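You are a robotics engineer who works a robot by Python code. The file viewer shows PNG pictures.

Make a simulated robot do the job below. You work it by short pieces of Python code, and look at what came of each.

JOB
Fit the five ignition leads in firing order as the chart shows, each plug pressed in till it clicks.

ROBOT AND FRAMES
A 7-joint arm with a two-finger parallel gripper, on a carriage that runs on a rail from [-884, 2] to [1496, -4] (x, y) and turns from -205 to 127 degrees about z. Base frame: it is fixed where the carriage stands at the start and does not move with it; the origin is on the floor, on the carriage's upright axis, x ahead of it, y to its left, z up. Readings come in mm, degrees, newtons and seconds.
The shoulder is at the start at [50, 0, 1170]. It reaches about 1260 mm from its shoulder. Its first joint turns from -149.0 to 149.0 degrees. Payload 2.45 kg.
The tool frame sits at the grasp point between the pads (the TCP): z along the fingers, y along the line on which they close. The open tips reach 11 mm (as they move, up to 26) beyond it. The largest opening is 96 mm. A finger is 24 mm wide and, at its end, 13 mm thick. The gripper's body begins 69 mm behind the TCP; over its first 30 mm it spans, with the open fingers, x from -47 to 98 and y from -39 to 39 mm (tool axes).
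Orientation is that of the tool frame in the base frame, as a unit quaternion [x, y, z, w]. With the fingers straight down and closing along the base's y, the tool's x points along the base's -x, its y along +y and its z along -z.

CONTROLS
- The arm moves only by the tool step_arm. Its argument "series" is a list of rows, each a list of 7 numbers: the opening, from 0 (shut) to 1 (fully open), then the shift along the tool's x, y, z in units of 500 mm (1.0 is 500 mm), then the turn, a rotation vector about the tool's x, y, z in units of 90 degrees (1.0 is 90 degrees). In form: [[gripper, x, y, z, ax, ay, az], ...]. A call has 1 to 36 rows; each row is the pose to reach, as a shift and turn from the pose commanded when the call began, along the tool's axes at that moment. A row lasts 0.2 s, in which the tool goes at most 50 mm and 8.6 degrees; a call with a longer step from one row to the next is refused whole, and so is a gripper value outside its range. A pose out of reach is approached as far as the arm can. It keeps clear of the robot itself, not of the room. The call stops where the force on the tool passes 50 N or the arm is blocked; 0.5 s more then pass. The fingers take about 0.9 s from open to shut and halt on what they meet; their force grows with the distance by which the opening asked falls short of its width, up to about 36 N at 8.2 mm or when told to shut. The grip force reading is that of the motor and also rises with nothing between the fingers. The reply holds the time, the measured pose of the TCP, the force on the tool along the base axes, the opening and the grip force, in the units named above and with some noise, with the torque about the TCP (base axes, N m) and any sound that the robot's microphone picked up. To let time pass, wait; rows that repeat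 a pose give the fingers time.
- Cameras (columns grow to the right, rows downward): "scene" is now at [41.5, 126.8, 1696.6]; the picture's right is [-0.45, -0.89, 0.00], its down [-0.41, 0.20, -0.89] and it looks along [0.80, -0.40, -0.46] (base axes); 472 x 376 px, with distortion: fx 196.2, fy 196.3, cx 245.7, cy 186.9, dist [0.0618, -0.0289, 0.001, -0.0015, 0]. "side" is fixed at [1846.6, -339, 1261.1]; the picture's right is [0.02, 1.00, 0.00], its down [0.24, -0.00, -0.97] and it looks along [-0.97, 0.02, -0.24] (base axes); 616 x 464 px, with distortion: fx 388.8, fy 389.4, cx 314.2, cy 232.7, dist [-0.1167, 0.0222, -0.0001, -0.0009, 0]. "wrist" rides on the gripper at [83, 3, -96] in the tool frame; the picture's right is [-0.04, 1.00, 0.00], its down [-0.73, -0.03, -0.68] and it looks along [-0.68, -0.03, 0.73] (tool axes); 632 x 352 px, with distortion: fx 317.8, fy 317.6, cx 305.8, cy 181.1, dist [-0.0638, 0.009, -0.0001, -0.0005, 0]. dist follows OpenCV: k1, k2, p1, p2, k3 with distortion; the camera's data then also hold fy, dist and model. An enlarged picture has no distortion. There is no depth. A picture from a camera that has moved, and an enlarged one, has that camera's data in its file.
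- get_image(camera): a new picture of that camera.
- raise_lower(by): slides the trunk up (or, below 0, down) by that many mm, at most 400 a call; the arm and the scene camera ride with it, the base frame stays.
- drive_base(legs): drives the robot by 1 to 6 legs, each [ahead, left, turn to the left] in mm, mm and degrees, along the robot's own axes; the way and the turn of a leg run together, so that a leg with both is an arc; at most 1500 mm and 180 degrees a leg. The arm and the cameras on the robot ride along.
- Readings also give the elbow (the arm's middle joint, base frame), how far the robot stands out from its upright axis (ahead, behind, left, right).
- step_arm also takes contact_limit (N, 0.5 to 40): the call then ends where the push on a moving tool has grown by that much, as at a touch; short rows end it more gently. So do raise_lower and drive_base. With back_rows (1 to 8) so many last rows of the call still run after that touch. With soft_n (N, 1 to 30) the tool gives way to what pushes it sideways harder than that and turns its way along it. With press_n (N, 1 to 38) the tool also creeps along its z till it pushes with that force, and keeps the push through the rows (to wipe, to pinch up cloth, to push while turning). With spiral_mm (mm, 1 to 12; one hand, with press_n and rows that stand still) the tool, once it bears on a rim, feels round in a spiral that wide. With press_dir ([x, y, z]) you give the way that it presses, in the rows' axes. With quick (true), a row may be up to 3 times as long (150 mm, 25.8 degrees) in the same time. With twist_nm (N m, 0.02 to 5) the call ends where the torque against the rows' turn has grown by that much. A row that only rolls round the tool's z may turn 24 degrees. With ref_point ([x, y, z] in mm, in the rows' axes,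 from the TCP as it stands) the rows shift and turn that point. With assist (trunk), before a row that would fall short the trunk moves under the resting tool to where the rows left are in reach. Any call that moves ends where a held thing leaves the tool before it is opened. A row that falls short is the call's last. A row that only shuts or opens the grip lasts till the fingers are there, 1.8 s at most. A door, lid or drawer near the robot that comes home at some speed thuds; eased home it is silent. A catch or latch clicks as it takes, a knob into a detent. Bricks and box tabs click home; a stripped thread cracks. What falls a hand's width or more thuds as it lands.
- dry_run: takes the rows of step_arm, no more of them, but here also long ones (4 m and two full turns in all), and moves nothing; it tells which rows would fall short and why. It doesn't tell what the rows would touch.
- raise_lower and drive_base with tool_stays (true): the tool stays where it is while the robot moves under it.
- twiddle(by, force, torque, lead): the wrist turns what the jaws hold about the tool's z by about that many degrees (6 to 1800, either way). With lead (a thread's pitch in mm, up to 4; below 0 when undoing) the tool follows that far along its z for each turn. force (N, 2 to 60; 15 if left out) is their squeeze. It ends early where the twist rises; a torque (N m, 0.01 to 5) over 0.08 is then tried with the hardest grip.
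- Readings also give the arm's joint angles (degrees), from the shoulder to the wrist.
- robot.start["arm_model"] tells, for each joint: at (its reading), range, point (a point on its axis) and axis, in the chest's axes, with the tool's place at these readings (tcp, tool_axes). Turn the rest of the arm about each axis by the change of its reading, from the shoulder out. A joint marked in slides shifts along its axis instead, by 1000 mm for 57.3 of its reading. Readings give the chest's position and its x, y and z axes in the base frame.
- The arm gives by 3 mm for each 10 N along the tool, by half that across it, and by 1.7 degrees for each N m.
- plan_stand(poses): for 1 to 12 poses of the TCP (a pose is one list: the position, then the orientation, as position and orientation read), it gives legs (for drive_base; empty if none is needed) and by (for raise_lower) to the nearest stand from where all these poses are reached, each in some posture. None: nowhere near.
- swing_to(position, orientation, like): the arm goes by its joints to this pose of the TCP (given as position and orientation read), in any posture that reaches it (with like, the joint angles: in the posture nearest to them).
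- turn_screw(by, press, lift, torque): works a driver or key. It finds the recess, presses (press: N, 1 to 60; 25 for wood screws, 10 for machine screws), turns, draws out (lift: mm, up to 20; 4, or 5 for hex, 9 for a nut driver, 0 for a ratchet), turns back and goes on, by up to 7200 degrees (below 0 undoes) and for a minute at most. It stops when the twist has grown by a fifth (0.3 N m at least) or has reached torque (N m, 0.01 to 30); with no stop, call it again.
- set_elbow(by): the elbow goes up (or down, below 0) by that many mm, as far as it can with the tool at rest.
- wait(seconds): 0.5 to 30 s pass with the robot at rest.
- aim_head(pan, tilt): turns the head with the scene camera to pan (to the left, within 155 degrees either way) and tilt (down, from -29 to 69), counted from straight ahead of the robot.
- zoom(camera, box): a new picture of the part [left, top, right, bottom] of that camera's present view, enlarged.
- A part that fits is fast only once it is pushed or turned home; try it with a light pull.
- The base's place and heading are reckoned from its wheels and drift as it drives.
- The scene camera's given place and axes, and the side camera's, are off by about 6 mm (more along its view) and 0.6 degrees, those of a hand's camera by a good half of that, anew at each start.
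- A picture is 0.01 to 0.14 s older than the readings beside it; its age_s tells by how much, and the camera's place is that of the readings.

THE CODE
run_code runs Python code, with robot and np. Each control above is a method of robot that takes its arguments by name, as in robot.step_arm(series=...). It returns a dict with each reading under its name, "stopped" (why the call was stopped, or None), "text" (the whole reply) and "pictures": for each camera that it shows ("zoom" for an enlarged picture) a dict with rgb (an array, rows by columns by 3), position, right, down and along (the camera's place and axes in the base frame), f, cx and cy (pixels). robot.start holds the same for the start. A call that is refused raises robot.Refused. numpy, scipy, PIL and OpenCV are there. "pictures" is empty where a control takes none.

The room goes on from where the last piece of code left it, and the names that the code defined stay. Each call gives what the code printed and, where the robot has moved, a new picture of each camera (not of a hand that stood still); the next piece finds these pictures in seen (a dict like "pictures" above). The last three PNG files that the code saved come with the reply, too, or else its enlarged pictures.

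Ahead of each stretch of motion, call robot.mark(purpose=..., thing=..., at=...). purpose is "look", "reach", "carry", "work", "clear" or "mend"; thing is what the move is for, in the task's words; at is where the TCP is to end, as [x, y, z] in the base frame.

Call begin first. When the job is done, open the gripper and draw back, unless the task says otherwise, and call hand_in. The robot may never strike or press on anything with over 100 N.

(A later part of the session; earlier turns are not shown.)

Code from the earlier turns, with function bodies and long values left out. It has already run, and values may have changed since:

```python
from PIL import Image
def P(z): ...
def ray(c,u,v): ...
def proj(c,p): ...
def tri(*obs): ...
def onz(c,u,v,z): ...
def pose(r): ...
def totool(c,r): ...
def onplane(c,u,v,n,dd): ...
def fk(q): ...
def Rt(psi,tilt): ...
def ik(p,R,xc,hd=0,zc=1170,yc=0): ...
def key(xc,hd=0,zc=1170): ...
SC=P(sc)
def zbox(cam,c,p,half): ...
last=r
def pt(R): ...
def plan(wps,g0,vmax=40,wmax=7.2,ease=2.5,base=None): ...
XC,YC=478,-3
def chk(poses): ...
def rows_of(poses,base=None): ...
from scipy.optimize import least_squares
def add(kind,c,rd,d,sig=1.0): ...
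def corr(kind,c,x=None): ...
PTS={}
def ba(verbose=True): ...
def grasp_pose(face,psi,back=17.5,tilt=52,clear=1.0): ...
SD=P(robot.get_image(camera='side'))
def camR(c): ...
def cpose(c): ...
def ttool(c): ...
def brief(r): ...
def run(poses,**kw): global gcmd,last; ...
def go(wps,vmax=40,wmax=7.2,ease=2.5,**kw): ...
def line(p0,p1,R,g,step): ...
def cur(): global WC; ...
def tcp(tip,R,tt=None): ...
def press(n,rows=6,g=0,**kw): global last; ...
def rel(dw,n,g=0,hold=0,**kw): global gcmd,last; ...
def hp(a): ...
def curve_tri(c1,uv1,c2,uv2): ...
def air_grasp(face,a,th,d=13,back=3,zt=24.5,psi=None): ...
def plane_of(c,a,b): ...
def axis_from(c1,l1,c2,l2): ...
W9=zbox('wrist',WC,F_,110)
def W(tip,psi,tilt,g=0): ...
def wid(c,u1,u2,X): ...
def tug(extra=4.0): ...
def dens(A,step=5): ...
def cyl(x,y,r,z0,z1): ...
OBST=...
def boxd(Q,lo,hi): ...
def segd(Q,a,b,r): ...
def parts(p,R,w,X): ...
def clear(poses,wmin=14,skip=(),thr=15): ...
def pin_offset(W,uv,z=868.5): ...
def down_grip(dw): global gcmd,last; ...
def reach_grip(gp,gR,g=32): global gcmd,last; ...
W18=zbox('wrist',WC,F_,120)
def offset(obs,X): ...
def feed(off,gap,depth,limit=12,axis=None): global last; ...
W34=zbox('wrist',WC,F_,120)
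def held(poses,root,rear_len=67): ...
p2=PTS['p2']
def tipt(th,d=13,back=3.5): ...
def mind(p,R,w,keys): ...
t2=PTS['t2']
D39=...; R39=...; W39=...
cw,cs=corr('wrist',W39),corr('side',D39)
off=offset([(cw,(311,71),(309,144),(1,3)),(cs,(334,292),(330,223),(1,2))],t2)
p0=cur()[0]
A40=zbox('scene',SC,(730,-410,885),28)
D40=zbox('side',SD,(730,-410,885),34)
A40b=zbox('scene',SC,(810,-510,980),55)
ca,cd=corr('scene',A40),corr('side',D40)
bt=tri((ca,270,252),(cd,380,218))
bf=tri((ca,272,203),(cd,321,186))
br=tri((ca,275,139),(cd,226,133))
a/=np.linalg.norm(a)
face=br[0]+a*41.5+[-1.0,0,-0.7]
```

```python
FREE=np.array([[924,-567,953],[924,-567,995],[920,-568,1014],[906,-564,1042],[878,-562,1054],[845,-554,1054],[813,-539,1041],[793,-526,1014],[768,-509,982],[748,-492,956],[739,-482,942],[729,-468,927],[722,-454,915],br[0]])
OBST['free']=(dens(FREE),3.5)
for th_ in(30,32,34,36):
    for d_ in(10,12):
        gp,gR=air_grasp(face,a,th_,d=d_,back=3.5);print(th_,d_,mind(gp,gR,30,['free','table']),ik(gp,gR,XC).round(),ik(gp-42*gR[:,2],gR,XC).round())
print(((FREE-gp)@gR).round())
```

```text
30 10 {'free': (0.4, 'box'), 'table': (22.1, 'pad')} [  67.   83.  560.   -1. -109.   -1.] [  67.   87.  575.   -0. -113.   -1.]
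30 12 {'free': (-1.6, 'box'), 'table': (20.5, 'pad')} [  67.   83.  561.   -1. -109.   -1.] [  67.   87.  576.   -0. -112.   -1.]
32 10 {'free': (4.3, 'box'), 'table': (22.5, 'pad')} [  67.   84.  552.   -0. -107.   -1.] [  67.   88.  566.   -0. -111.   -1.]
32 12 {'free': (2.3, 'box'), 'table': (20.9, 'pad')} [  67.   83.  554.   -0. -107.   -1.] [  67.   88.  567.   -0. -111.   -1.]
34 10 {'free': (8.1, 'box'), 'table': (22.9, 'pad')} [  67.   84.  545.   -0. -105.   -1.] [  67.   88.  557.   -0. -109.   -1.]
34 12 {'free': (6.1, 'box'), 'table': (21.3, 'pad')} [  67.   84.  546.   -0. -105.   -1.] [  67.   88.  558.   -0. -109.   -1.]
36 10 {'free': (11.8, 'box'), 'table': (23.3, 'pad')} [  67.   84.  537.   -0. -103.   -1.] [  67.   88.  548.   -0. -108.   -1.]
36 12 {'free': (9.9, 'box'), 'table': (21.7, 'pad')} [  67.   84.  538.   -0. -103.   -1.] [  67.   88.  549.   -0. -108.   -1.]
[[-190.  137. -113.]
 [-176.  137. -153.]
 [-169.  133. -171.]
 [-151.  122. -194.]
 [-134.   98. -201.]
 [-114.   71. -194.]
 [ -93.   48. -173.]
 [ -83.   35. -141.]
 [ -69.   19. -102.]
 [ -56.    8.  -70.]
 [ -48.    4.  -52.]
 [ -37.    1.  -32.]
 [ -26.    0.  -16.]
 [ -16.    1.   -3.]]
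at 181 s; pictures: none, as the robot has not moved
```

```python
from scipy.optimize import minimize
def plen(A):A=np.array(A,float);return np.linalg.norm(np.diff(A,axis=0),axis=1).sum()
print(plen(FREE[1:]),plen(OBST['arch1'][0])-41-43+5,plen(OBST['arch3'][0])-41-43+5)
LC=345;N=24;root=np.array([924,-567.5,994.])
def rod(end,tdir,T0):
    l=LC/N
    def res(x):
        T=x.reshape(-1,3);T=T/np.linalg.norm(T,axis=1)[:,None];TT=np.vstack([[0,0,1],T,tdir])
        return np.r_[np.diff(TT,axis=0).ravel(),(root+l*T.sum(0)-end)*0.5,(np.linalg.norm(x.reshape(-1,3),axis=1)-1)*0.3]
    s=least_squares(res,T0.ravel(),max_nfev=40);T=s.x.reshape(-1,3);T/=np.linalg.norm(T,axis=1)[:,None]
    X=np.vstack([root,root+l*np.cumsum(T,0)]);k=np.linalg.norm(np.diff(T,axis=0),axis=1).max()
    return X,T,l/k
X0=dens(FREE[1:],plen(FREE[1:])/N+1e-6);X0=np.vstack([X0,FREE[-1]]);T00=np.diff(X0,axis=0)[:N];T00/=np.linalg.norm(T00,axis=1)[:,None]
th=32;tip_t=tipt(th,10.5);ax_t=np.array([np.sin(np.radians(th)),0,np.cos(np.radians(th))])
gp,gR=air_grasp(face,a,th,d=10.5,back=3.5)
def Gpath(p,R):
    t0=p+R@tip_t
    return [W(t0+[14,-20,42],116,16),W((770,-490,1060),135,-6),W((800,-590,1145),170,-12),W((845,-690,1165),198,-14),W((898,-730,1135),203,-26),W(p2+[0,0,110],203,-th),W(p2+[0,0,60],203,-th)]
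def rodcheck(ps):
    T=T00;AX=np.concatenate([OBST[k][0] for k in OBST if k.startswith('arch')])
    for i,(p_,R_,g) in enumerate(ps):
        t=p_+R_@tip_t;ax=R_@ax_t;r_=t-ax*67
        X,T,rm=rod(r_,ax,T);Xd=dens(X,4)
        dd=parts(p_,R_,21,Xd[:-8]);pn=min(dd,key=lambda q:dd[q].min())
        q=ik(p_,R_,XC,0.4,1170,YC);da=np.linalg.norm(Xd[10:,None]-AX[None],axis=2).min()-7
        o=mind(p_,R_,21,['arch1','arch3','arch4','archk','chart']);k=min(o,key=lambda z:o[z][0])
        print(i,t.round(),'Rmin %.0f top %.0f'%(rm,X[:,2].max()),'lead-hand %.0f %s'%(dd[pn].min()-3.5,pn),'lead-arch %.0f'%da,'boot %.0f'%(segd(AX,t,r_,10).min()-3.5),k,o[k],'L,J5,J6,J7',q[2:].round())
ps=plan(Gpath(gp,gR),0,26,6,base=(gp,gR));rodcheck(ps)
```

```text
348.3790341375066 345.42501590207786 355.009922004485
0 [ 694. -392.  871.] Rmin 69 top 1057 lead-hand -6 box lead-arch 19 boot 150 archk (53.5, 'wrist') L,J5,J6,J7 [ 549.   -0. -107.   -1.]
1 [ 698. -398.  884.] Rmin 76 top 1066 lead-hand -5 box lead-arch 20 boot 141 archk (63.8, 'wrist') L,J5,J6,J7 [ 545.   -0. -106.   -1.]
2 [ 705. -407.  904.] Rmin 80 top 1081 lead-hand -3 box lead-arch 23 boot 128 archk (73.6, 'box') L,J5,J6,J7 [ 540.   -1. -106.   -2.]
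3 [ 713. -418.  925.] Rmin 78 top 1096 lead-hand -0 box lead-arch 26 boot 118 archk (76.5, 'box') L,J5,J6,J7 [ 537.   -1. -105.   -3.]
4 [ 721. -428.  946.] Rmin 75 top 1112 lead-hand 3 box lead-arch 31 boot 111 archk (79.1, 'box') L,J5,J6,J7 [ 535.   -1. -104.   -4.]
5 [ 730. -438.  968.] Rmin 73 top 1127 lead-hand 7 box lead-arch 32 boot 106 archk (82.2, 'box') L,J5,J6,J7 [ 534.   -1. -103.   -6.]
6 [ 740. -449.  989.] Rmin 71 top 1141 lead-hand 13 box lead-arch 32 boot 101 archk (87.5, 'box') L,J5,J6,J7 [ 536.   -0. -103.   -8.]
7 [ 749. -460. 1010.] Rmin 69 top 1155 lead-hand 19 box lead-arch 33 boot 97 archk (89.5, 'knuckle') L,J5,J6,J7 [ 539.    0. -102.  -10.]
8 [ 759. -472. 1032.] Rmin 69 top 1168 lead-hand 21 knuckle lead-arch 34 boot 91 archk (83.7, 'pad') L,J5,J6,J7 [ 545.    1. -101.  -13.]
9 [ 767. -485. 1053.] Rmin 68 top 1181 lead-hand 22 knuckle lead-arch 34 boot 85 archk (75.1, 'pad') L,J5,J6,J7 [ 555.    2. -101.  -17.]
10 [ 774. -500. 1073.] Rmin 68 top 1193 lead-hand 23 knuckle lead-arch 35 boot 79 archk (65.7, 'pad') L,J5,J6,J7 [ 570.    3. -101.  -22.]
11 [ 780. -517. 1092.] Rmin 68 top 1204 lead-hand 24 knuckle lead-arch 35 boot 70 archk (60.7, 'pad') L,J5,J6,J7 [ 587.    4. -102.  -28.]
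12 [ 784. -532. 1108.] Rmin 66 top 1213 lead-hand 25 knuckle lead-arch 36 boot 59 archk (61.0, 'pad') L,J5,J6,J7 [ 605.    6. -102.  -34.]
13 [ 788. -548. 1121.] Rmin 64 top 1222 lead-hand 26 knuckle lead-arch 36 boot 50 archk (66.1, 'pad') L,J5,J6,J7 [ 623.    7. -103.  -40.]
14 [ 792. -564. 1132.] Rmin 60 top 1229 lead-hand 26 knuckle lead-arch 36 boot 44 arch4 (69.3, 'pad') L,J5,J6,J7 [ 642.    9. -104.  -46.]
15 [ 797. -581. 1142.] Rmin 56 top 1235 lead-hand 27 knuckle lead-arch 36 boot 42 arch4 (70.8, 'pad') L,J5,J6,J7 [ 663.   10. -104.  -52.]
16 [ 803. -600. 1148.] Rmin 52 top 1240 lead-hand 27 knuckle lead-arch 37 boot 43 arch3 (63.0, 'pad') L,J5,J6,J7 [ 685.   11. -105.  -58.]
17 [ 810. -618. 1153.] Rmin 49 top 1244 lead-hand 27 knuckle lead-arch 36 boot 38 arch3 (55.5, 'pad') L,J5,J6,J7 [ 707.   12. -106.  -64.]
18 [ 817. -637. 1158.] Rmin 46 top 1247 lead-hand 27 knuckle lead-arch 36 boot 38 arch3 (52.6, 'pad') L,J5,J6,J7 [ 731.   13. -107.  -69.]
19 [ 826. -657. 1162.] Rmin 43 top 1249 lead-hand 26 knuckle lead-arch 35 boot 23 arch3 (54.1, 'pad') L,J5,J6,J7 [ 757.   13. -107.  -75.]
20 [ 838. -680. 1165.] Rmin 41 top 1250 lead-hand 26 knuckle lead-arch 34 boot 17 arch3 (55.4, 'pad') L,J5,J6,J7 [ 785.   14. -108.  -80.]
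21 [ 854. -700. 1163.] Rmin 39 top 1249 lead-hand 25 knuckle lead-arch 34 boot 22 arch3 (52.6, 'pad') L,J5,J6,J7 [ 810.   16. -108.  -83.]
22 [ 874. -717. 1154.] Rmin 38 top 1244 lead-hand 23 knuckle lead-arch 33 boot 35 arch3 (50.6, 'pad') L,J5,J6,J7 [ 829.   21. -107.  -85.]
23 [ 894. -729. 1140.] Rmin 39 top 1235 lead-hand 21 knuckle lead-arch 32 boot 53 arch3 (53.2, 'pad') L,J5,J6,J7 [ 843.   26. -105.  -86.]
24 [ 906. -731. 1116.] Rmin 45 top 1221 lead-hand 20 knuckle lead-arch 33 boot 53 arch3 (51.2, 'pad') L,J5,J6,J7 [ 842.   30. -103.  -87.]
25 [ 911. -732. 1092.] Rmin 54 top 1206 lead-hand 19 knuckle lead-arch 33 boot 48 arch3 (39.7, 'knuckle') L,J5,J6,J7 [ 839.   32. -102.  -87.]
26 [ 913. -732. 1066.] Rmin 65 top 1193 lead-hand 19 knuckle lead-arch 34 boot 47 arch3 (31.7, 'knuckle') L,J5,J6,J7 [ 835.   32. -100.  -88.]
27 [ 913. -732. 1042.] Rmin 70 top 1180 lead-hand 19 knuckle lead-arch 34 boot 49 arch3 (26.3, 'body') L,J5,J6,J7 [831.  32. -99. -89.]
28 [ 913. -732. 1027.] Rmin 71 top 1172 lead-hand 20 knuckle lead-arch 34 boot 53 arch3 (14.2, 'body') L,J5,J6,J7 [829.  32. -98. -90.]
29 [ 913. -732. 1022.] Rmin 72 top 1170 lead-hand 20 knuckle lead-arch 34 boot 55 arch3 (10.2, 'body') L,J5,J6,J7 [829.  32. -98. -90.]
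at 181 s; pictures: none, as the robot has not moved
```

```python
p,R=cur()
pre=gp-42*gR[:,2]
wps=[(p-36*R[:,2]+[2,6,0],R,30),((880,-455,1012),Rt(82,-12),40),((770,-425,985),Rt(106,16),40),(pre,gR,40)]
ps=plan(wps,26,32,6.5,base=(p,R));chk(ps);clear(ps)
dr=robot.dry_run(series=rows_of(ps,(p,R)))['text'];print(dr)
```

```text
n 17 min [  40.39   87.64  538.88  -37.08 -110.96   -1.06] max [ 67.01  95.95 619.32   3.84 -76.46  74.81]
close: {('towers', 'pad'): (13.0, 0), ('free', 'pad'): (9.7, 0)}
every row is in reach
at 181 s; pictures: scene, wrist, side
```

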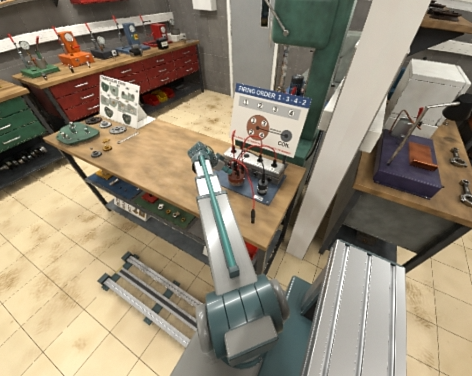

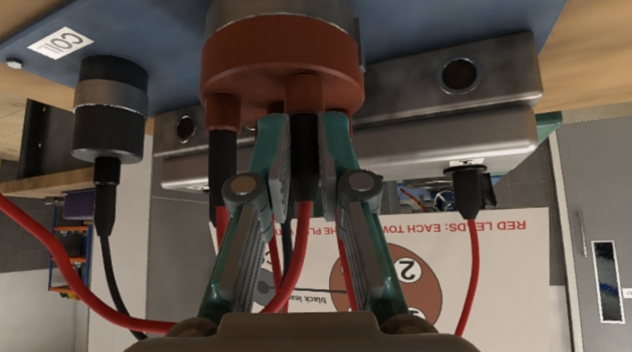

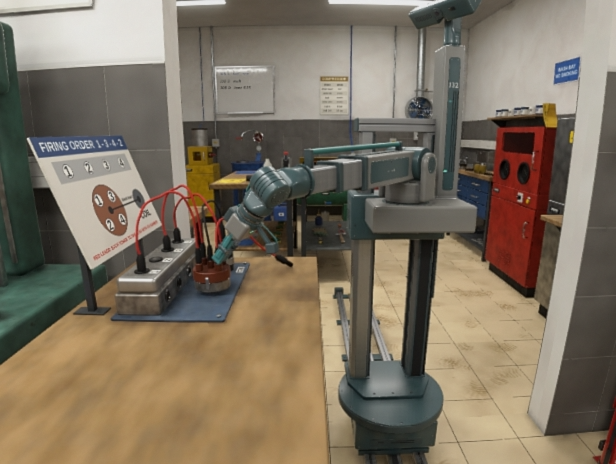

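```python
robot.mark(purpose='clear',thing='distributor plug of lead 2',at=[941,-523,1009])
rel([-0.2,0.4,-1.0],1,g=26)
p,R=cur();wps[0]=(p-36*R[:,2]+[2,6,0],R,30)
robot.mark(purpose='reach',thing='spark-plug boot of lead 2',at=[float(v) for v in gp])
go(wps,vmax=32,wmax=6.5)
W41=zbox('wrist',WC,face,120);R41=last
D41=zbox('side',SD,(730,-410,885),34)
```

```text
t 181.5 tcp [ 930.87 -550.77  981.86] (read [ 930.  -550.6  981.2] ) psi,tilt [ 67.79 -39.12] F [0.4, 0.1, 0.1] M [0.0, 0.0, 0.0] w 25.3 ff 0.1 stop None
moved [ 0.35 -0.74  0.59]
n 17 min [  40.27   87.64  538.96  -37.57 -110.96   -1.06] max [ 67.01  95.95 619.44   3.85 -76.32  74.96]
t 185.4 tcp [ 716.24 -441.62  947.48] (read [ 716.2 -441.9  947.6] ) psi,tilt [114.52  23.35] F [0.7, -0.2, 0.8] M [-0.01, -0.02, 0.0] w 38.6 ff 0.0 stop None
at 185 s; pictures: scene, wrist, side, 565_zoom.png, 566_zoom.png
```

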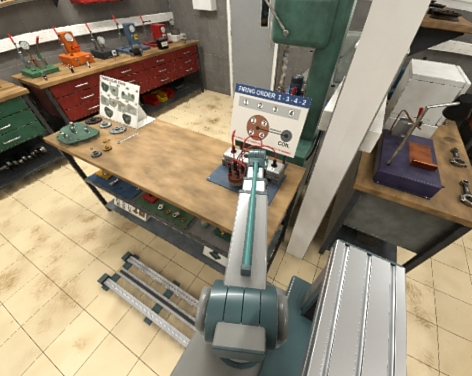

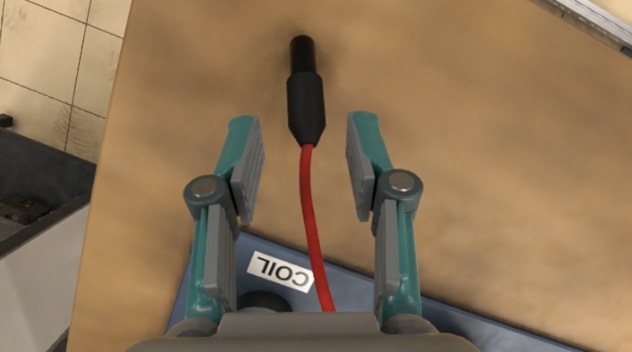

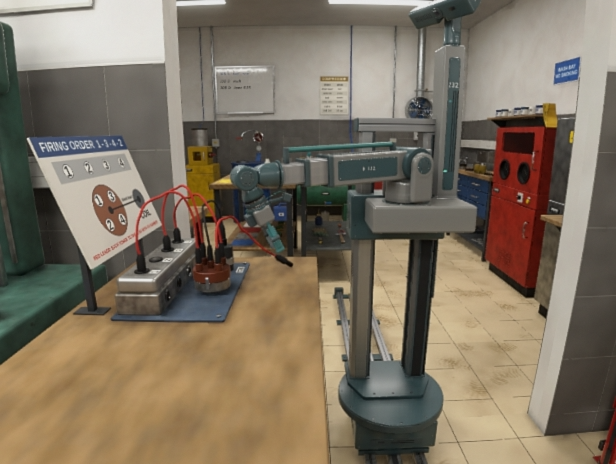

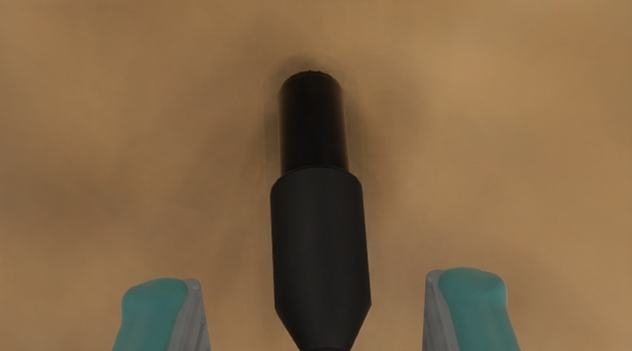

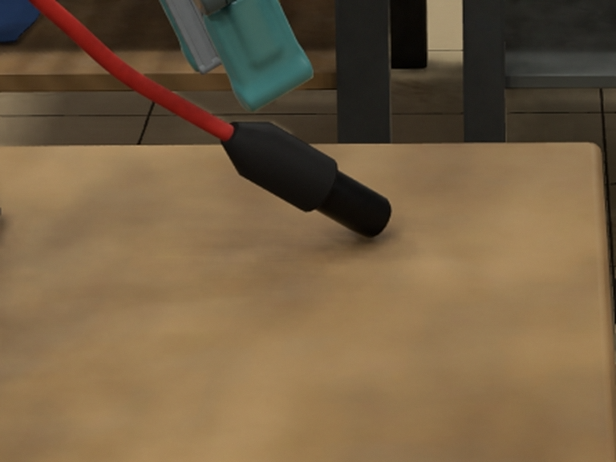

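```python
cw,cs=corr('wrist',W41),corr('side',D41)
T_,F_,S_=axis_from(cw,[(310.5,90),(316.5,187),(323,306)],cs,[(380,218),(226,133)])
print(T_,F_,S_,hp(T_-S_),np.linalg.norm(T_-F_),np.linalg.norm(F_-S_),wid(cw,(270,189),(363,186),F_))
a=(T_-S_)/np.linalg.norm(T_-S_)
gp,gR=air_grasp(F_,a,32,d=10.5,back=3.8);print(gp,pt(gR))
reach_grip(gp,gR)
W42=zbox('wrist',WC,F_,120)
D42=zbox('side',SD,(730,-410,885),34)
p,R=cur();tip_t=R.T@(T_-p);ax_t=R.T@a;print(tip_t,ax_t);tip_t[1]=0.3
th=np.degrees(np.arctan2(ax_t[0],ax_t[2]));print(th)
```

```text
[ 693.29 -391.35  868.  ] [ 702.85 -410.37  882.83] [ 713.46 -431.9   899.55] (np.float64(116.44398339676242), np.float64(34.86178955105292)) 25.938583053732767 29.250695301810968 20.891446303203878
[ 710.94 -426.64  910.4 ] (np.float64(116.44398339676242), np.float64(23.138210448947078))
close: {('free', 'box'): (4.5, 4)}
t 187.4 tcp [ 709.29 -426.19  909.04] (read [ 709.4 -425.9  909.1] ) psi,tilt [116.43  23.15] F [0.4, -1.0, -0.1] M [-0.01, 0.0, -0.05] w 19.6 ff 35.8 stop None
    mean force: [-0.01, 0.17, 0.1]
[19.09  1.29 52.8 ] [0.53 0.   0.85]
31.984225452952305
at 187 s; pictures: scene, wrist, side, 571_zoom.png, 572_zoom.png
```

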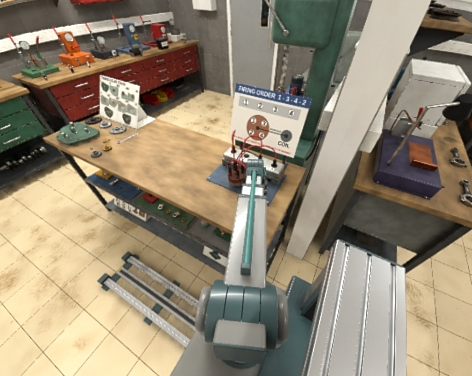

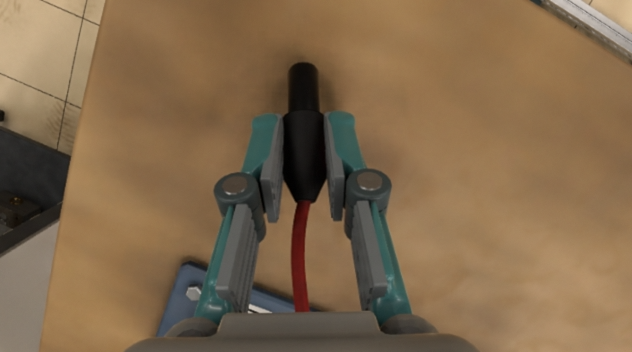

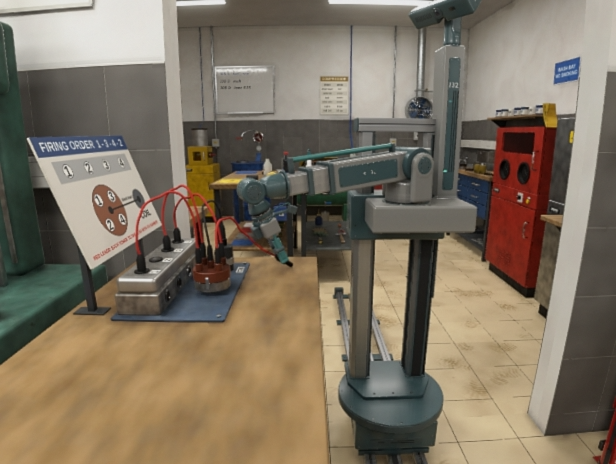

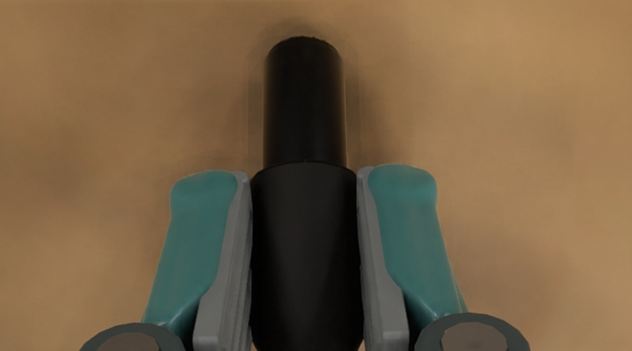

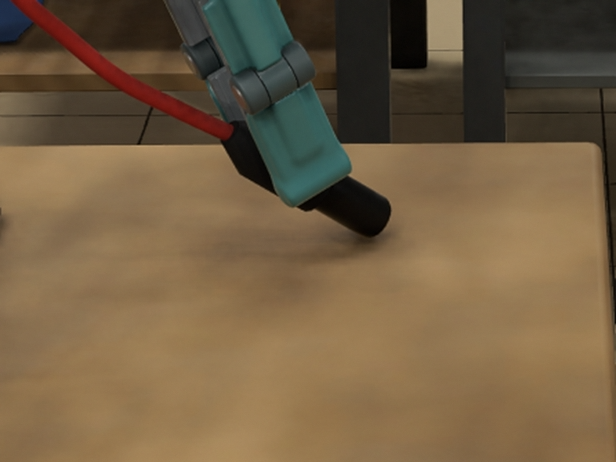

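```python
Wq=P(robot.zoom(camera='wrist',box=[250,80,356,139]))
def margin(Wc,face_uv,corner_uvs,tt,ax):
    T=corr('wrist',ttool(Wc));n=np.array([ax[2],0,-ax[0]])
    f=onplane(T,*face_uv,n,n@tt+10.4)   # near edge of the shoulder
    cs_=[onplane(T,*uv,[1,0,0],11) for uv in corner_uvs]
    print('shoulder',f@ax,'corners',[round(c@ax,1) for c in cs_])
A39=np.array([0.63,0,0.777])
margin(W9,(314,169),[(245,197),(386,193)],np.array([28.4,0,51.3]),A39)
margin(W18,(314,166),[(247,197),(383,193)],np.array([28.6,0,50.7]),A39)
margin(W34,(318,166),[(251,191),(387,185)],np.array([26.7,0,51.0]),A39)
margin(W42,(303,162),[(238,172),(368,167)],tip_t,ax_t)
```

```text
shoulder 28.228957579340573 corners [np.float64(27.3), np.float64(27.0)]
shoulder 28.85178160371178 corners [np.float64(27.2), np.float64(26.9)]
shoulder 28.232908447972818 corners [np.float64(26.8), np.float64(27.1)]
shoulder 27.508570691900232 corners [np.float64(27.6), np.float64(27.7)]
at 187 s; pictures: 575_zoom.png
```

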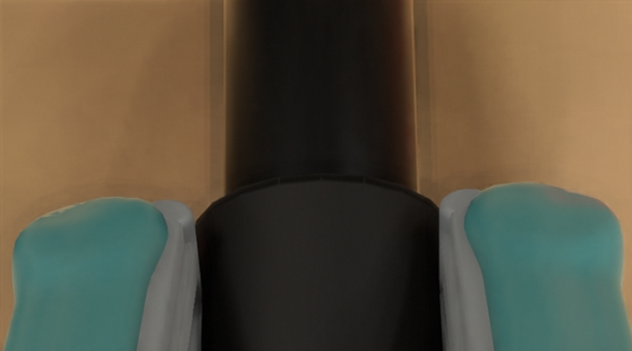

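```python
del OBST['free']
ba(False);p2=PTS['p2'];print(p2)
p,R=cur();t0=p+R@tip_t
wps=[W(t0+[14,-20,42],118,16),W((770,-490,1060),135,-6),W((800,-590,1147),170,-12),W((845,-690,1168),198,-14),W((898,-730,1138),203,-26),W(p2+[0,0,110],203,-th),W(p2+[-0.5,0,28],203,-th)]
ps=plan(wps,0,24,5.5,base=(p,R));chk(ps);rodcheck(ps[12::2]+[ps[-1],W(p2-[0,0,27],203,-th)])
clear(ps+[W(p2-[0,0,27],203,-th)],wmin=20,thr=25)
print(robot.dry_run(series=rows_of(ps,(p,R)))['text'])
```

```text
wrist [ 0.56  0.84 -2.73  0.27 -0.03 -0.01] +- [0.4  0.59 0.44 0.12 0.09 0.08]
side [ 0.25 -0.75 -6.27 -0.42 -0.14  0.1 ] +- [2.06 1.69 2.2  0.09 0.12 0.11]
scene [-2.94 -0.03 10.84 -0.03  0.36 -0.49] +- [4.1  3.72 2.48 0.2  0.21 0.12]
scene0 [ 1.7   1.66  9.3   0.14  0.17 -0.37] +- [4.87 5.05 4.25 0.2  0.2  0.22]
pad [ 11.52   8.46 -35.17] cost 41.73920134195033
[ 913.02 -731.78  961.69]
n 34 min [  64.15   84.09  534.4    -1.23 -107.93  -91.24] max [ 71.4  111.33 843.12  32.46 -95.55  -2.82]
0 [ 780. -518. 1094.] Rmin 68 top 1205 lead-hand 25 knuckle lead-arch 35 boot 70 archk (59.6, 'pad') L,J5,J6,J7 [ 588.    4. -102.  -28.]
1 [ 787. -547. 1121.] Rmin 64 top 1222 lead-hand 26 knuckle lead-arch 36 boot 51 archk (64.4, 'pad') L,J5,J6,J7 [ 621.    7. -103.  -39.]
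2 [ 795. -576. 1141.] Rmin 56 top 1235 lead-hand 28 knuckle lead-arch 36 boot 44 arch4 (69.6, 'pad') L,J5,J6,J7 [ 656.    9. -104.  -50.]
3 [ 807. -609. 1153.] Rmin 49 top 1244 lead-hand 28 knuckle lead-arch 36 boot 42 arch3 (58.4, 'pad') L,J5,J6,J7 [ 697.   12. -105.  -61.]
4 [ 820. -644. 1162.] Rmin 44 top 1249 lead-hand 28 knuckle lead-arch 36 boot 34 arch3 (53.2, 'pad') L,J5,J6,J7 [ 740.   13. -107.  -71.]
5 [ 841. -684. 1168.] Rmin 39 top 1253 lead-hand 27 knuckle lead-arch 34 boot 20 arch3 (55.8, 'pad') L,J5,J6,J7 [ 790.   14. -108.  -81.]
6 [ 875. -717. 1157.] Rmin 37 top 1246 lead-hand 24 knuckle lead-arch 33 boot 37 arch3 (51.2, 'pad') L,J5,J6,J7 [ 830.   21. -107.  -85.]
7 [ 904. -731. 1123.] Rmin 43 top 1225 lead-hand 21 knuckle lead-arch 32 boot 55 arch3 (51.8, 'pad') L,J5,J6,J7 [ 843.   29. -104.  -86.]
8 [ 913. -732. 1077.] Rmin 60 top 1198 lead-hand 20 knuckle lead-arch 34 boot 47 arch3 (34.7, 'knuckle') L,J5,J6,J7 [ 837.   32. -101.  -88.]
9 [ 913. -732. 1031.] Rmin 71 top 1174 lead-hand 20 knuckle lead-arch 34 boot 52 arch3 (15.3, 'body') L,J5,J6,J7 [830.  32. -98. -90.]
10 [ 913. -732.  994.] Rmin 71 top 1156 lead-hand 21 knuckle lead-arch 28 boot 66 arch3 (-1.0, 'body') L,J5,J6,J7 [826.  32. -96. -91.]
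11 [ 913. -732.  990.] Rmin 71 top 1154 lead-hand 21 knuckle lead-arch 27 boot 68 arch3 (-2.5, 'body') L,J5,J6,J7 [826.  32. -96. -91.]
12 [ 913. -732.  935.] Rmin 69 top 1128 lead-hand 19 box lead-arch 14 boot 74 arch3 (-9.2, 'body') L,J5,J6,J7 [824.  32. -92. -93.]
close: {('arch3', 'link'): (12.8, 33), ('arch3', 'body'): (-9.2, 34), ('head', 'pad'): (4.5, 34), ('chart', 'cam'): (10.8, 34), ('arch3', 'flange'): (5.5, 34)}
every row is in reach
at 187 s; pictures: scene, wrist, side
```

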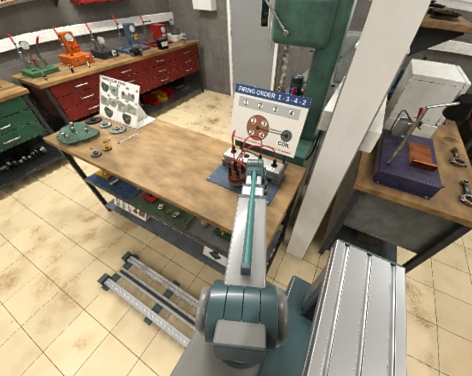

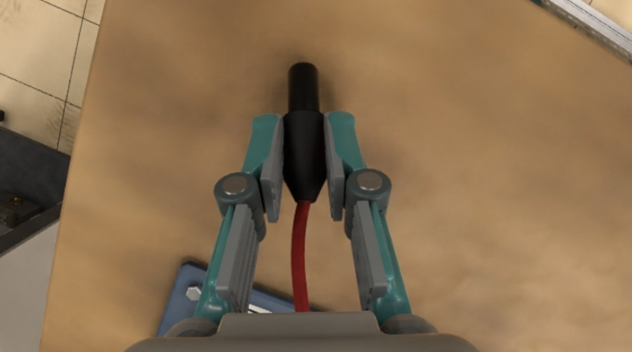

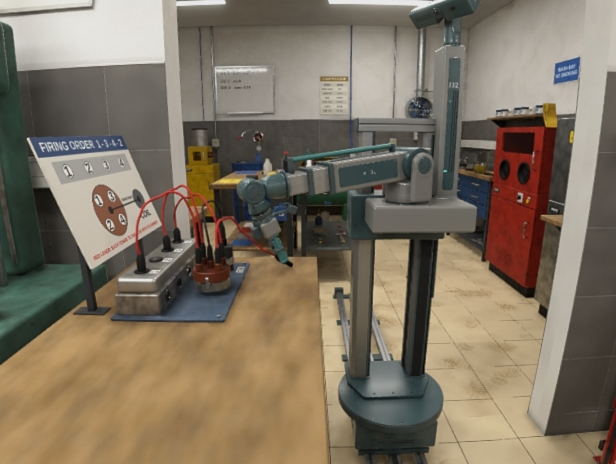

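```python
robot.mark(purpose='carry',thing='spark-plug boot of lead 2 to plug 2',at=[float(v) for v in tcp(p2-[0,0,27],Rt(203,-th))])
run(ps)
W43=zbox('wrist',WC,p2+[0,0,26],120);R43=last
D43=zbox('side',SD,p2+[0,0,40],40)
D43b=zbox('side',SD,(870,-690,1080),90)
```

```text
t 194.6 tcp [ 902.17 -737.01 1046.62] (read [ 902.1 -736.8 1045.7] ) psi,tilt [-156.91  -31.97] F [0.1, -0.6, 0.0] M [-0.01, 0.01, 0.0] w 19.6 ff 36.0 stop None
at 195 s; pictures: scene, wrist, side, 582_zoom.png, 583_zoom.png, 584_zoom.png
```

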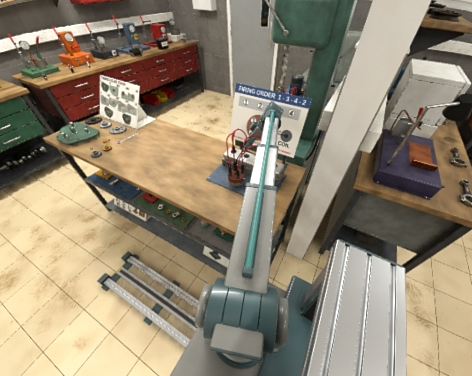

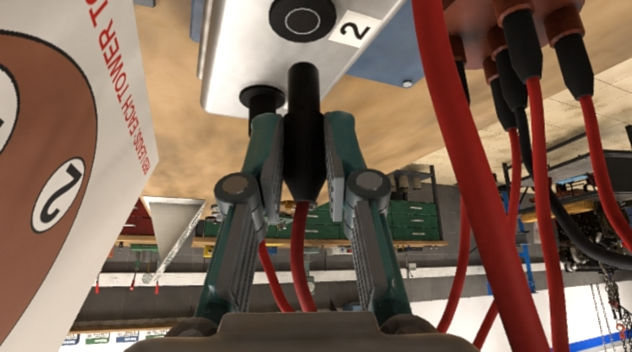

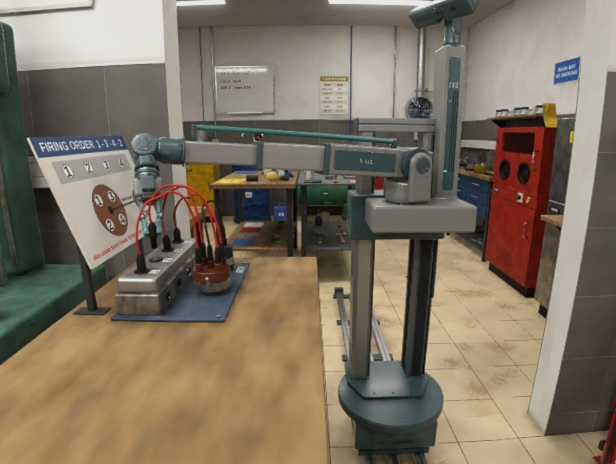

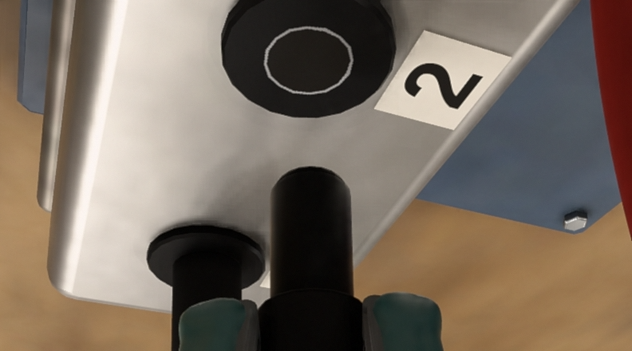

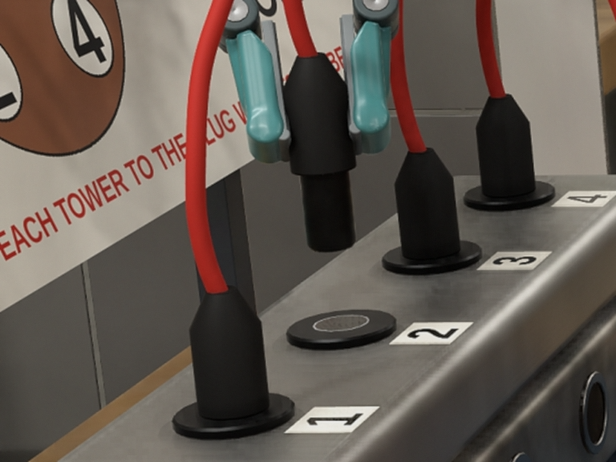

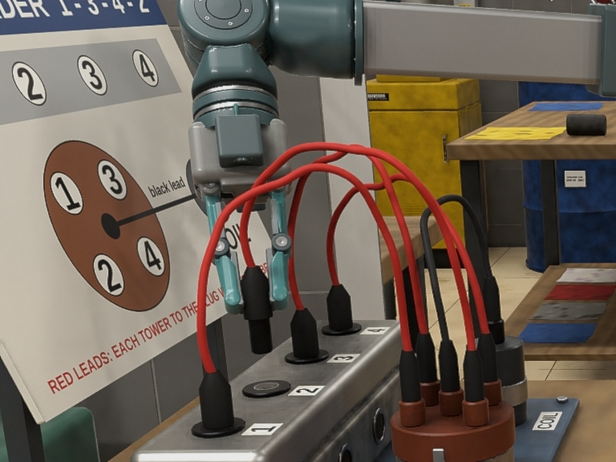

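```python
A43=zbox('scene',SC,p2+[0,0,25],20)
cw,cs=corr('wrist',W43),corr('side',D43)
hole=tri((cw,308.5,60),(cs,341,323));tip=tri((cw,310.5,194),(cs,331,244));print(hole,tip,tip[0]-hole[0])
off=offset([(cw,(308.5,60),(310.5,194),(1.5,5)),(cs,(341,323),(331,244),(1,2))],p2+[0,0,7])
p,R=cur();print(p+R@tip_t-p2)
```

```text
(array([ 912.77, -732.11,  961.72]), array([0.3, 0.3])) (array([ 915.8 , -731.18,  991.32]), array([0.16, 0.16])) [ 3.03  0.93 29.59]
offset [ 2.9   0.88 29.64] res [-0.41  0.06  0.44 -0.08] sd [1.18 0.5  0.61]
[-0.09 -0.49 30.04]
at 195 s; pictures: 586_zoom.png
```

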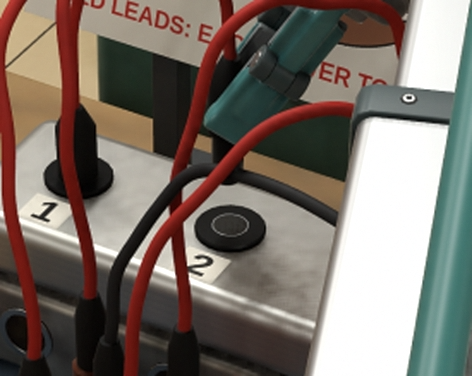

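```python
im=A43['rgb'][140:260,170:290].astype(float);im=(255*(im/255)**0.6).astype(np.uint8)
Image.fromarray(im).resize((720,720),Image.BICUBIC).save('n.png')
off=offset([(cw,(308.5,60),(310.5,194),(1.5,5)),(cs,(341,323),(331,244),(1,2)),(corr('scene',A43),(230,225),(228.5,175),(1,2))],p2+[0,0,7])
```

```text
offset [ 1.4   0.29 29.67] res [-0.47 -1.02  0.4  -0.76 -0.5   0.05] sd [0.44 0.26 0.55]
at 195 s; pictures: n.png
```

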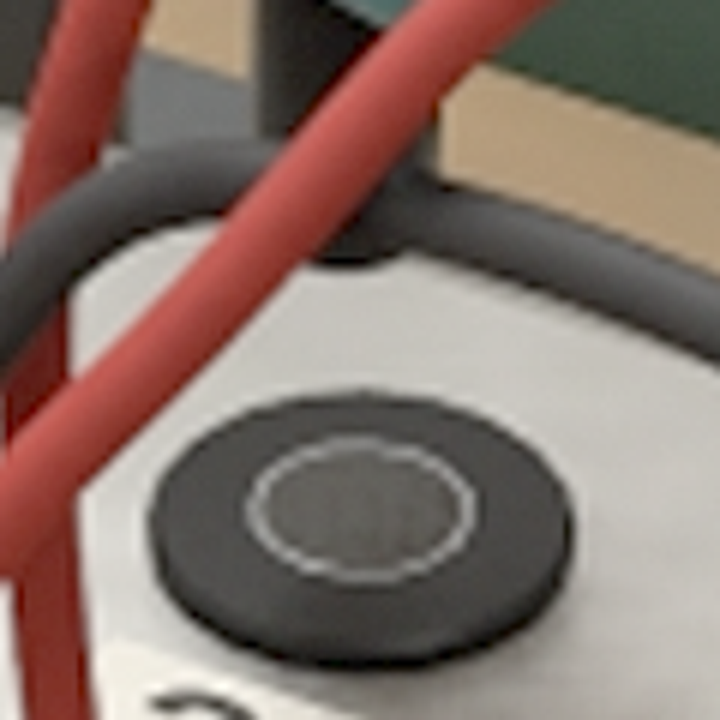

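```python
off=offset([(cw,(308.5,60),(310.5,194),(1.5,5)),(cs,(341,323),(331,244),(1,2)),(corr('scene',A43),(229.9,224.5),(227.3,174.7),(1,2))],p2+[0,0,7])
p0=cur()[0]
robot.mark(purpose='work',thing='press spark-plug boot of lead 2 onto plug 2',at=[float(v) for v in p0+[-2,0,-57]])
dep=feed(off[:2],off[2],17,limit=9)
Dz=zbox('side',SD,(860,-750,1030),50)
Wz=zbox('wrist',WC,p2+[0,0,15],120)
```

```text
offset [ 1.84  0.46 29.64] res [-0.45 -0.73  0.43 -0.52 -0.35 -0.06] sd [0.44 0.26 0.55]
t 198.3 tcp [ 900.1  -737.19 1001.56] (read [ 899.8 -737.5 1000.7] ) psi,tilt [-157.04  -32.11] F [0.6, 0.7, 2.9] M [0.02, -0.1, -0.01] w 19.6 ff 35.7 stop None
moved [ -2.07  -0.18 -45.06] depth 15.395408221909442
at 198 s; pictures: scene, wrist, side, 593_zoom.png, 594_zoom.png
```

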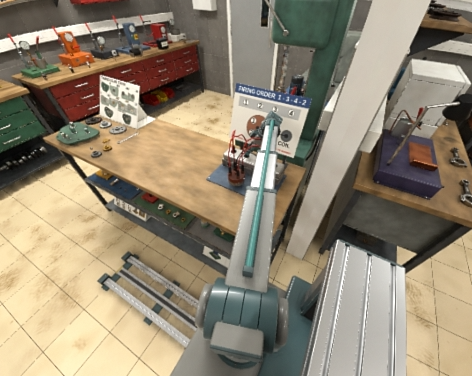

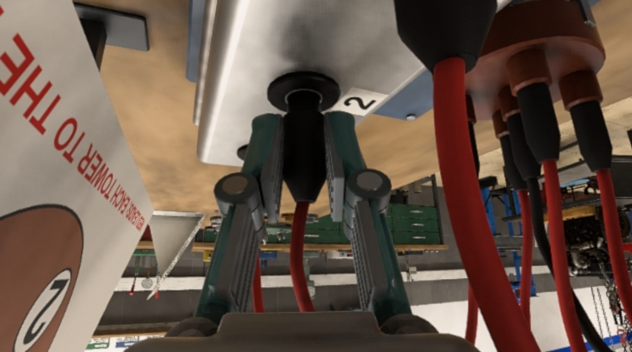

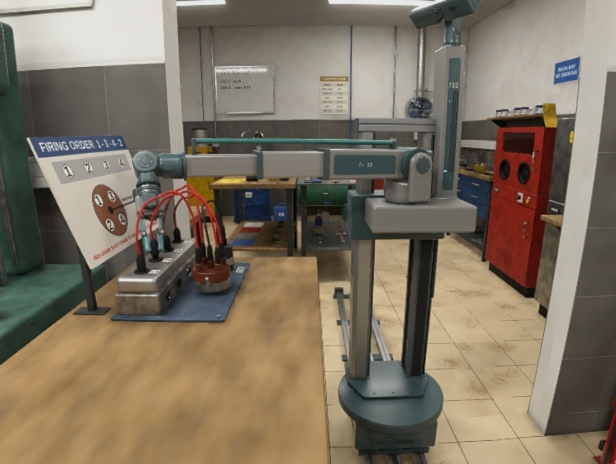

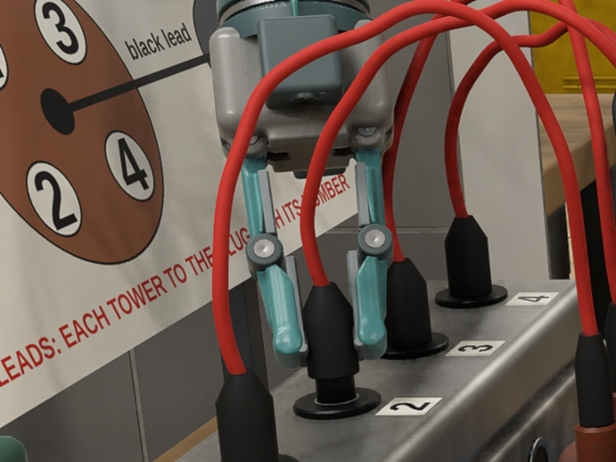

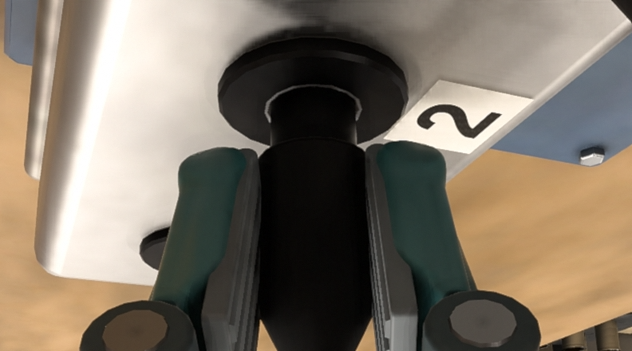

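```python
press(24,rows=8)
Dz=zbox('side',SD,p2+[0,0,20],26)
Wz=zbox('wrist',WC,p2+[0,0,15],100)
```

```text
t 200.3 tcp [ 900.17 -736.65  989.24] (read [ 899.4 -736.5  989.4] ) psi,tilt [-156.94  -32.32] F [1.9, -1.0, 19.2] M [0.07, -0.05, -0.01] w 19.6 ff 35.6 stop None
    mean force: [1.21, -1.1, 11.97]
    heard: snap
moved [  0.07   0.54 -12.32]
at 200 s; pictures: scene, wrist, side, 600_zoom.png, 601_zoom.png
```

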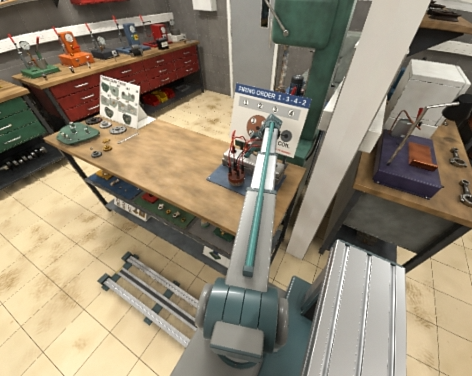

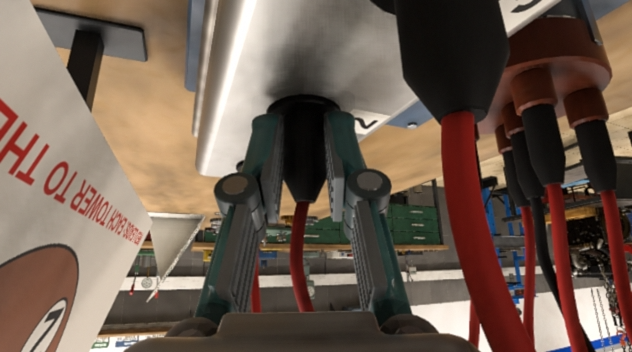

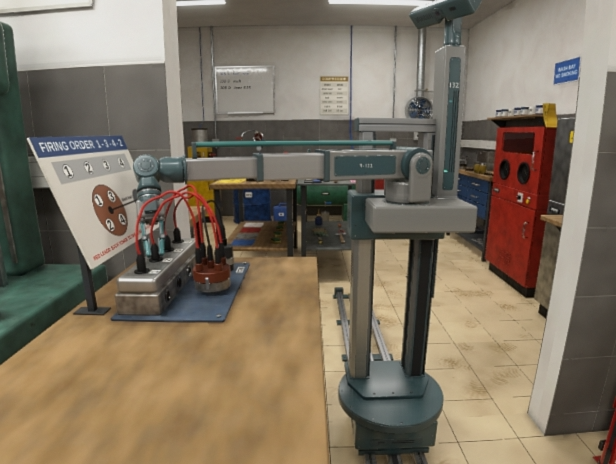

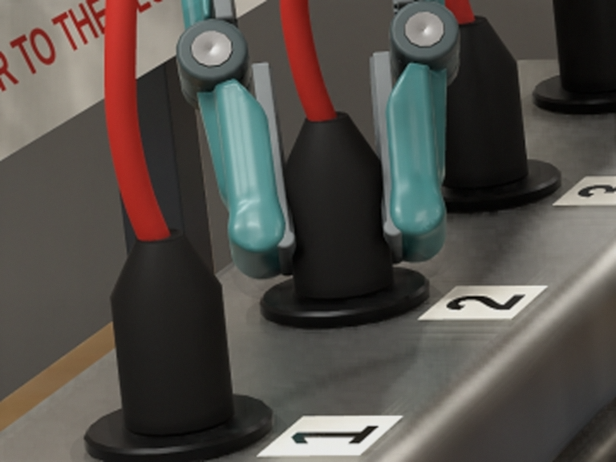

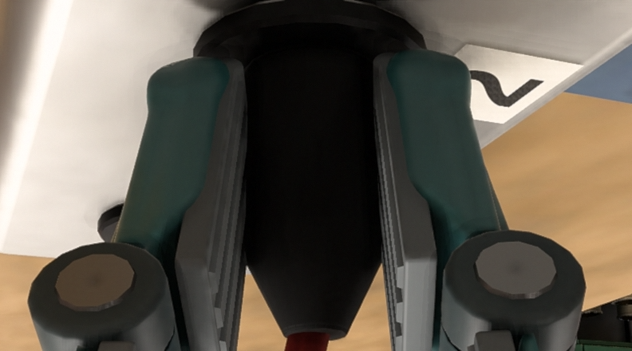

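```python
robot.mark(purpose='work',thing='light pull on the boot on plug 2',at=[900,-737,990])
rel([0,0,12.2],5)
p,R=cur()
X2,_,_=rod(np.array([913,-731.8,1003.]),np.array([0,0,-1.]),np.array([[0,-np.sin(t),np.cos(t)] for t in np.linspace(0,np.pi,N)]))
OBST['arch2']=(dens(np.vstack([[924,-567,953],X2,[913,-732,961]])),3.5)
for lat in(0.0,0.25,0.4,0.53):
    h=np.array([np.cos(np.radians(203)),np.sin(np.radians(203)),0]);dv=h*lat+np.array([0,0,np.sqrt(1-lat**2)])
    print(lat)
    for s in(0,20,40,60,90,120,160,200): print('  ',s,mind(p+dv*s,R,28,['arch2','arch3','arch4','chart']))
```

```text
t 201.5 tcp [ 900.4  -736.47  989.9 ] (read [ 899.8 -736.6  989.5] ) psi,tilt [-156.96  -31.83] F [1.0, 0.1, -5.0] M [-0.01, 0.02, 0.05] w 19.6 ff 36.1 stop None
moved [0.22 0.18 0.66]
0.0
   0 {'arch2': (9.8, 'pad'), 'arch3': (-10.3, 'body'), 'arch4': (36.2, 'arm'), 'chart': (11.3, 'cam')}
   20 {'arch2': (9.9, 'pad'), 'arch3': (-8.6, 'body'), 'arch4': (40.2, 'cam'), 'chart': (18.3, 'cam')}
   40 {'arch2': (10.0, 'pad'), 'arch3': (-5.1, 'body'), 'arch4': (42.9, 'cam'), 'chart': (25.2, 'cam')}
   60 {'arch2': (7.6, 'pad'), 'arch3': (-1.9, 'body'), 'arch4': (50.0, 'cam'), 'chart': (32.1, 'cam')}
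   90 {'arch2': (1.3, 'pad'), 'arch3': (10.7, 'body'), 'arch4': (60.1, 'body'), 'chart': (42.5, 'cam')}
   120 {'arch2': (-3.0, 'pad'), 'arch3': (23.8, 'knuckle'), 'arch4': (72.8, 'knuckle'), 'chart': (53.0, 'cam')}
   160 {'arch2': (20.6, 'pad'), 'arch3': (37.3, 'knuckle'), 'arch4': (87.1, 'knuckle'), 'chart': (66.9, 'cam')}
   200 {'arch2': (52.7, 'pad'), 'arch3': (57.6, 'pad'), 'arch4': (108.0, 'pad'), 'chart': (80.9, 'cam')}
0.25
   0 {'arch2': (9.8, 'pad'), 'arch3': (-10.3, 'body'), 'arch4': (36.2, 'arm'), 'chart': (11.3, 'cam')}
   20 {'arch2': (9.9, 'pad'), 'arch3': (-9.1, 'body'), 'arch4': (39.7, 'cam'), 'chart': (16.2, 'cam')}
   40 {'arch2': (10.1, 'pad'), 'arch3': (-7.8, 'body'), 'arch4': (42.9, 'cam'), 'chart': (21.1, 'cam')}
   60 {'arch2': (11.1, 'pad'), 'arch3': (-1.9, 'body'), 'arch4': (48.3, 'body'), 'chart': (26.0, 'cam')}
   90 {'arch2': (14.6, 'pad'), 'arch3': (6.7, 'link'), 'arch4': (54.7, 'body'), 'chart': (33.3, 'cam')}
   120 {'arch2': (24.6, 'pad'), 'arch3': (7.5, 'knuckle'), 'arch4': (60.9, 'knuckle'), 'chart': (40.6, 'cam')}
   160 {'arch2': (47.0, 'pad'), 'arch3': (23.7, 'pad'), 'arch4': (75.2, 'knuckle'), 'chart': (50.5, 'cam')}
   200 {'arch2': (77.1, 'pad'), 'arch3': (40.8, 'pad'), 'arch4': (89.5, 'pad'), 'chart': (60.3, 'cam')}
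0.4
   0 {'arch2': (9.8, 'pad'), 'arch3': (-10.3, 'body'), 'arch4': (36.2, 'arm'), 'chart': (11.3, 'cam')}
   20 {'arch2': (9.9, 'pad'), 'arch3': (-9.7, 'body'), 'arch4': (39.5, 'cam'), 'chart': (14.8, 'cam')}
   40 {'arch2': (11.6, 'pad'), 'arch3': (-7.8, 'body'), 'arch4': (43.3, 'cam'), 'chart': (18.1, 'cam')}
   60 {'arch2': (16.7, 'pad'), 'arch3': (-1.2, 'body'), 'arch4': (47.4, 'body'), 'chart': (21.5, 'cam')}
   90 {'arch2': (26.9, 'pad'), 'arch3': (-2.8, 'knuckle'), 'arch4': (52.7, 'body'), 'chart': (26.8, 'cam')}
   120 {'arch2': (41.1, 'pad'), 'arch3': (2.0, 'knuckle'), 'arch4': (53.5, 'knuckle'), 'chart': (32.0, 'cam')}
   160 {'arch2': (65.8, 'pad'), 'arch3': (12.1, 'pad'), 'arch4': (65.5, 'pad'), 'chart': (38.9, 'cam')}
   200 {'arch2': (95.5, 'pad'), 'arch3': (39.6, 'pad'), 'arch4': (78.5, 'pad'), 'chart': (45.8, 'cam')}
0.53
   0 {'arch2': (9.8, 'pad'), 'arch3': (-10.3, 'body'), 'arch4': (36.2, 'arm'), 'chart': (11.3, 'cam')}
   20 {'arch2': (9.9, 'pad'), 'arch3': (-10.3, 'body'), 'arch4': (39.4, 'cam'), 'chart': (13.2, 'cam')}
   40 {'arch2': (14.3, 'pad'), 'arch3': (-7.8, 'body'), 'arch4': (43.8, 'cam'), 'chart': (15.3, 'cam')}
   60 {'arch2': (23.0, 'pad'), 'arch3': (-3.8, 'link'), 'arch4': (46.7, 'body'), 'chart': (17.3, 'cam')}
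   90 {'arch2': (37.8, 'pad'), 'arch3': (-6.5, 'knuckle'), 'arch4': (50.3, 'body'), 'chart': (20.3, 'cam')}
   120 {'arch2': (55.4, 'pad'), 'arch3': (2.4, 'knuckle'), 'arch4': (49.8, 'knuckle'), 'chart': (23.3, 'cam')}
   160 {'arch2': (82.5, 'pad'), 'arch3': (12.3, 'pad'), 'arch4': (60.0, 'pad'), 'chart': (27.4, 'cam')}
   200 {'arch2': (113.3, 'pad'), 'arch3': (41.3, 'pad'), 'arch4': (70.8, 'pad'), 'chart': (31.5, 'cam')}
at 202 s; pictures: scene, wrist, side
```

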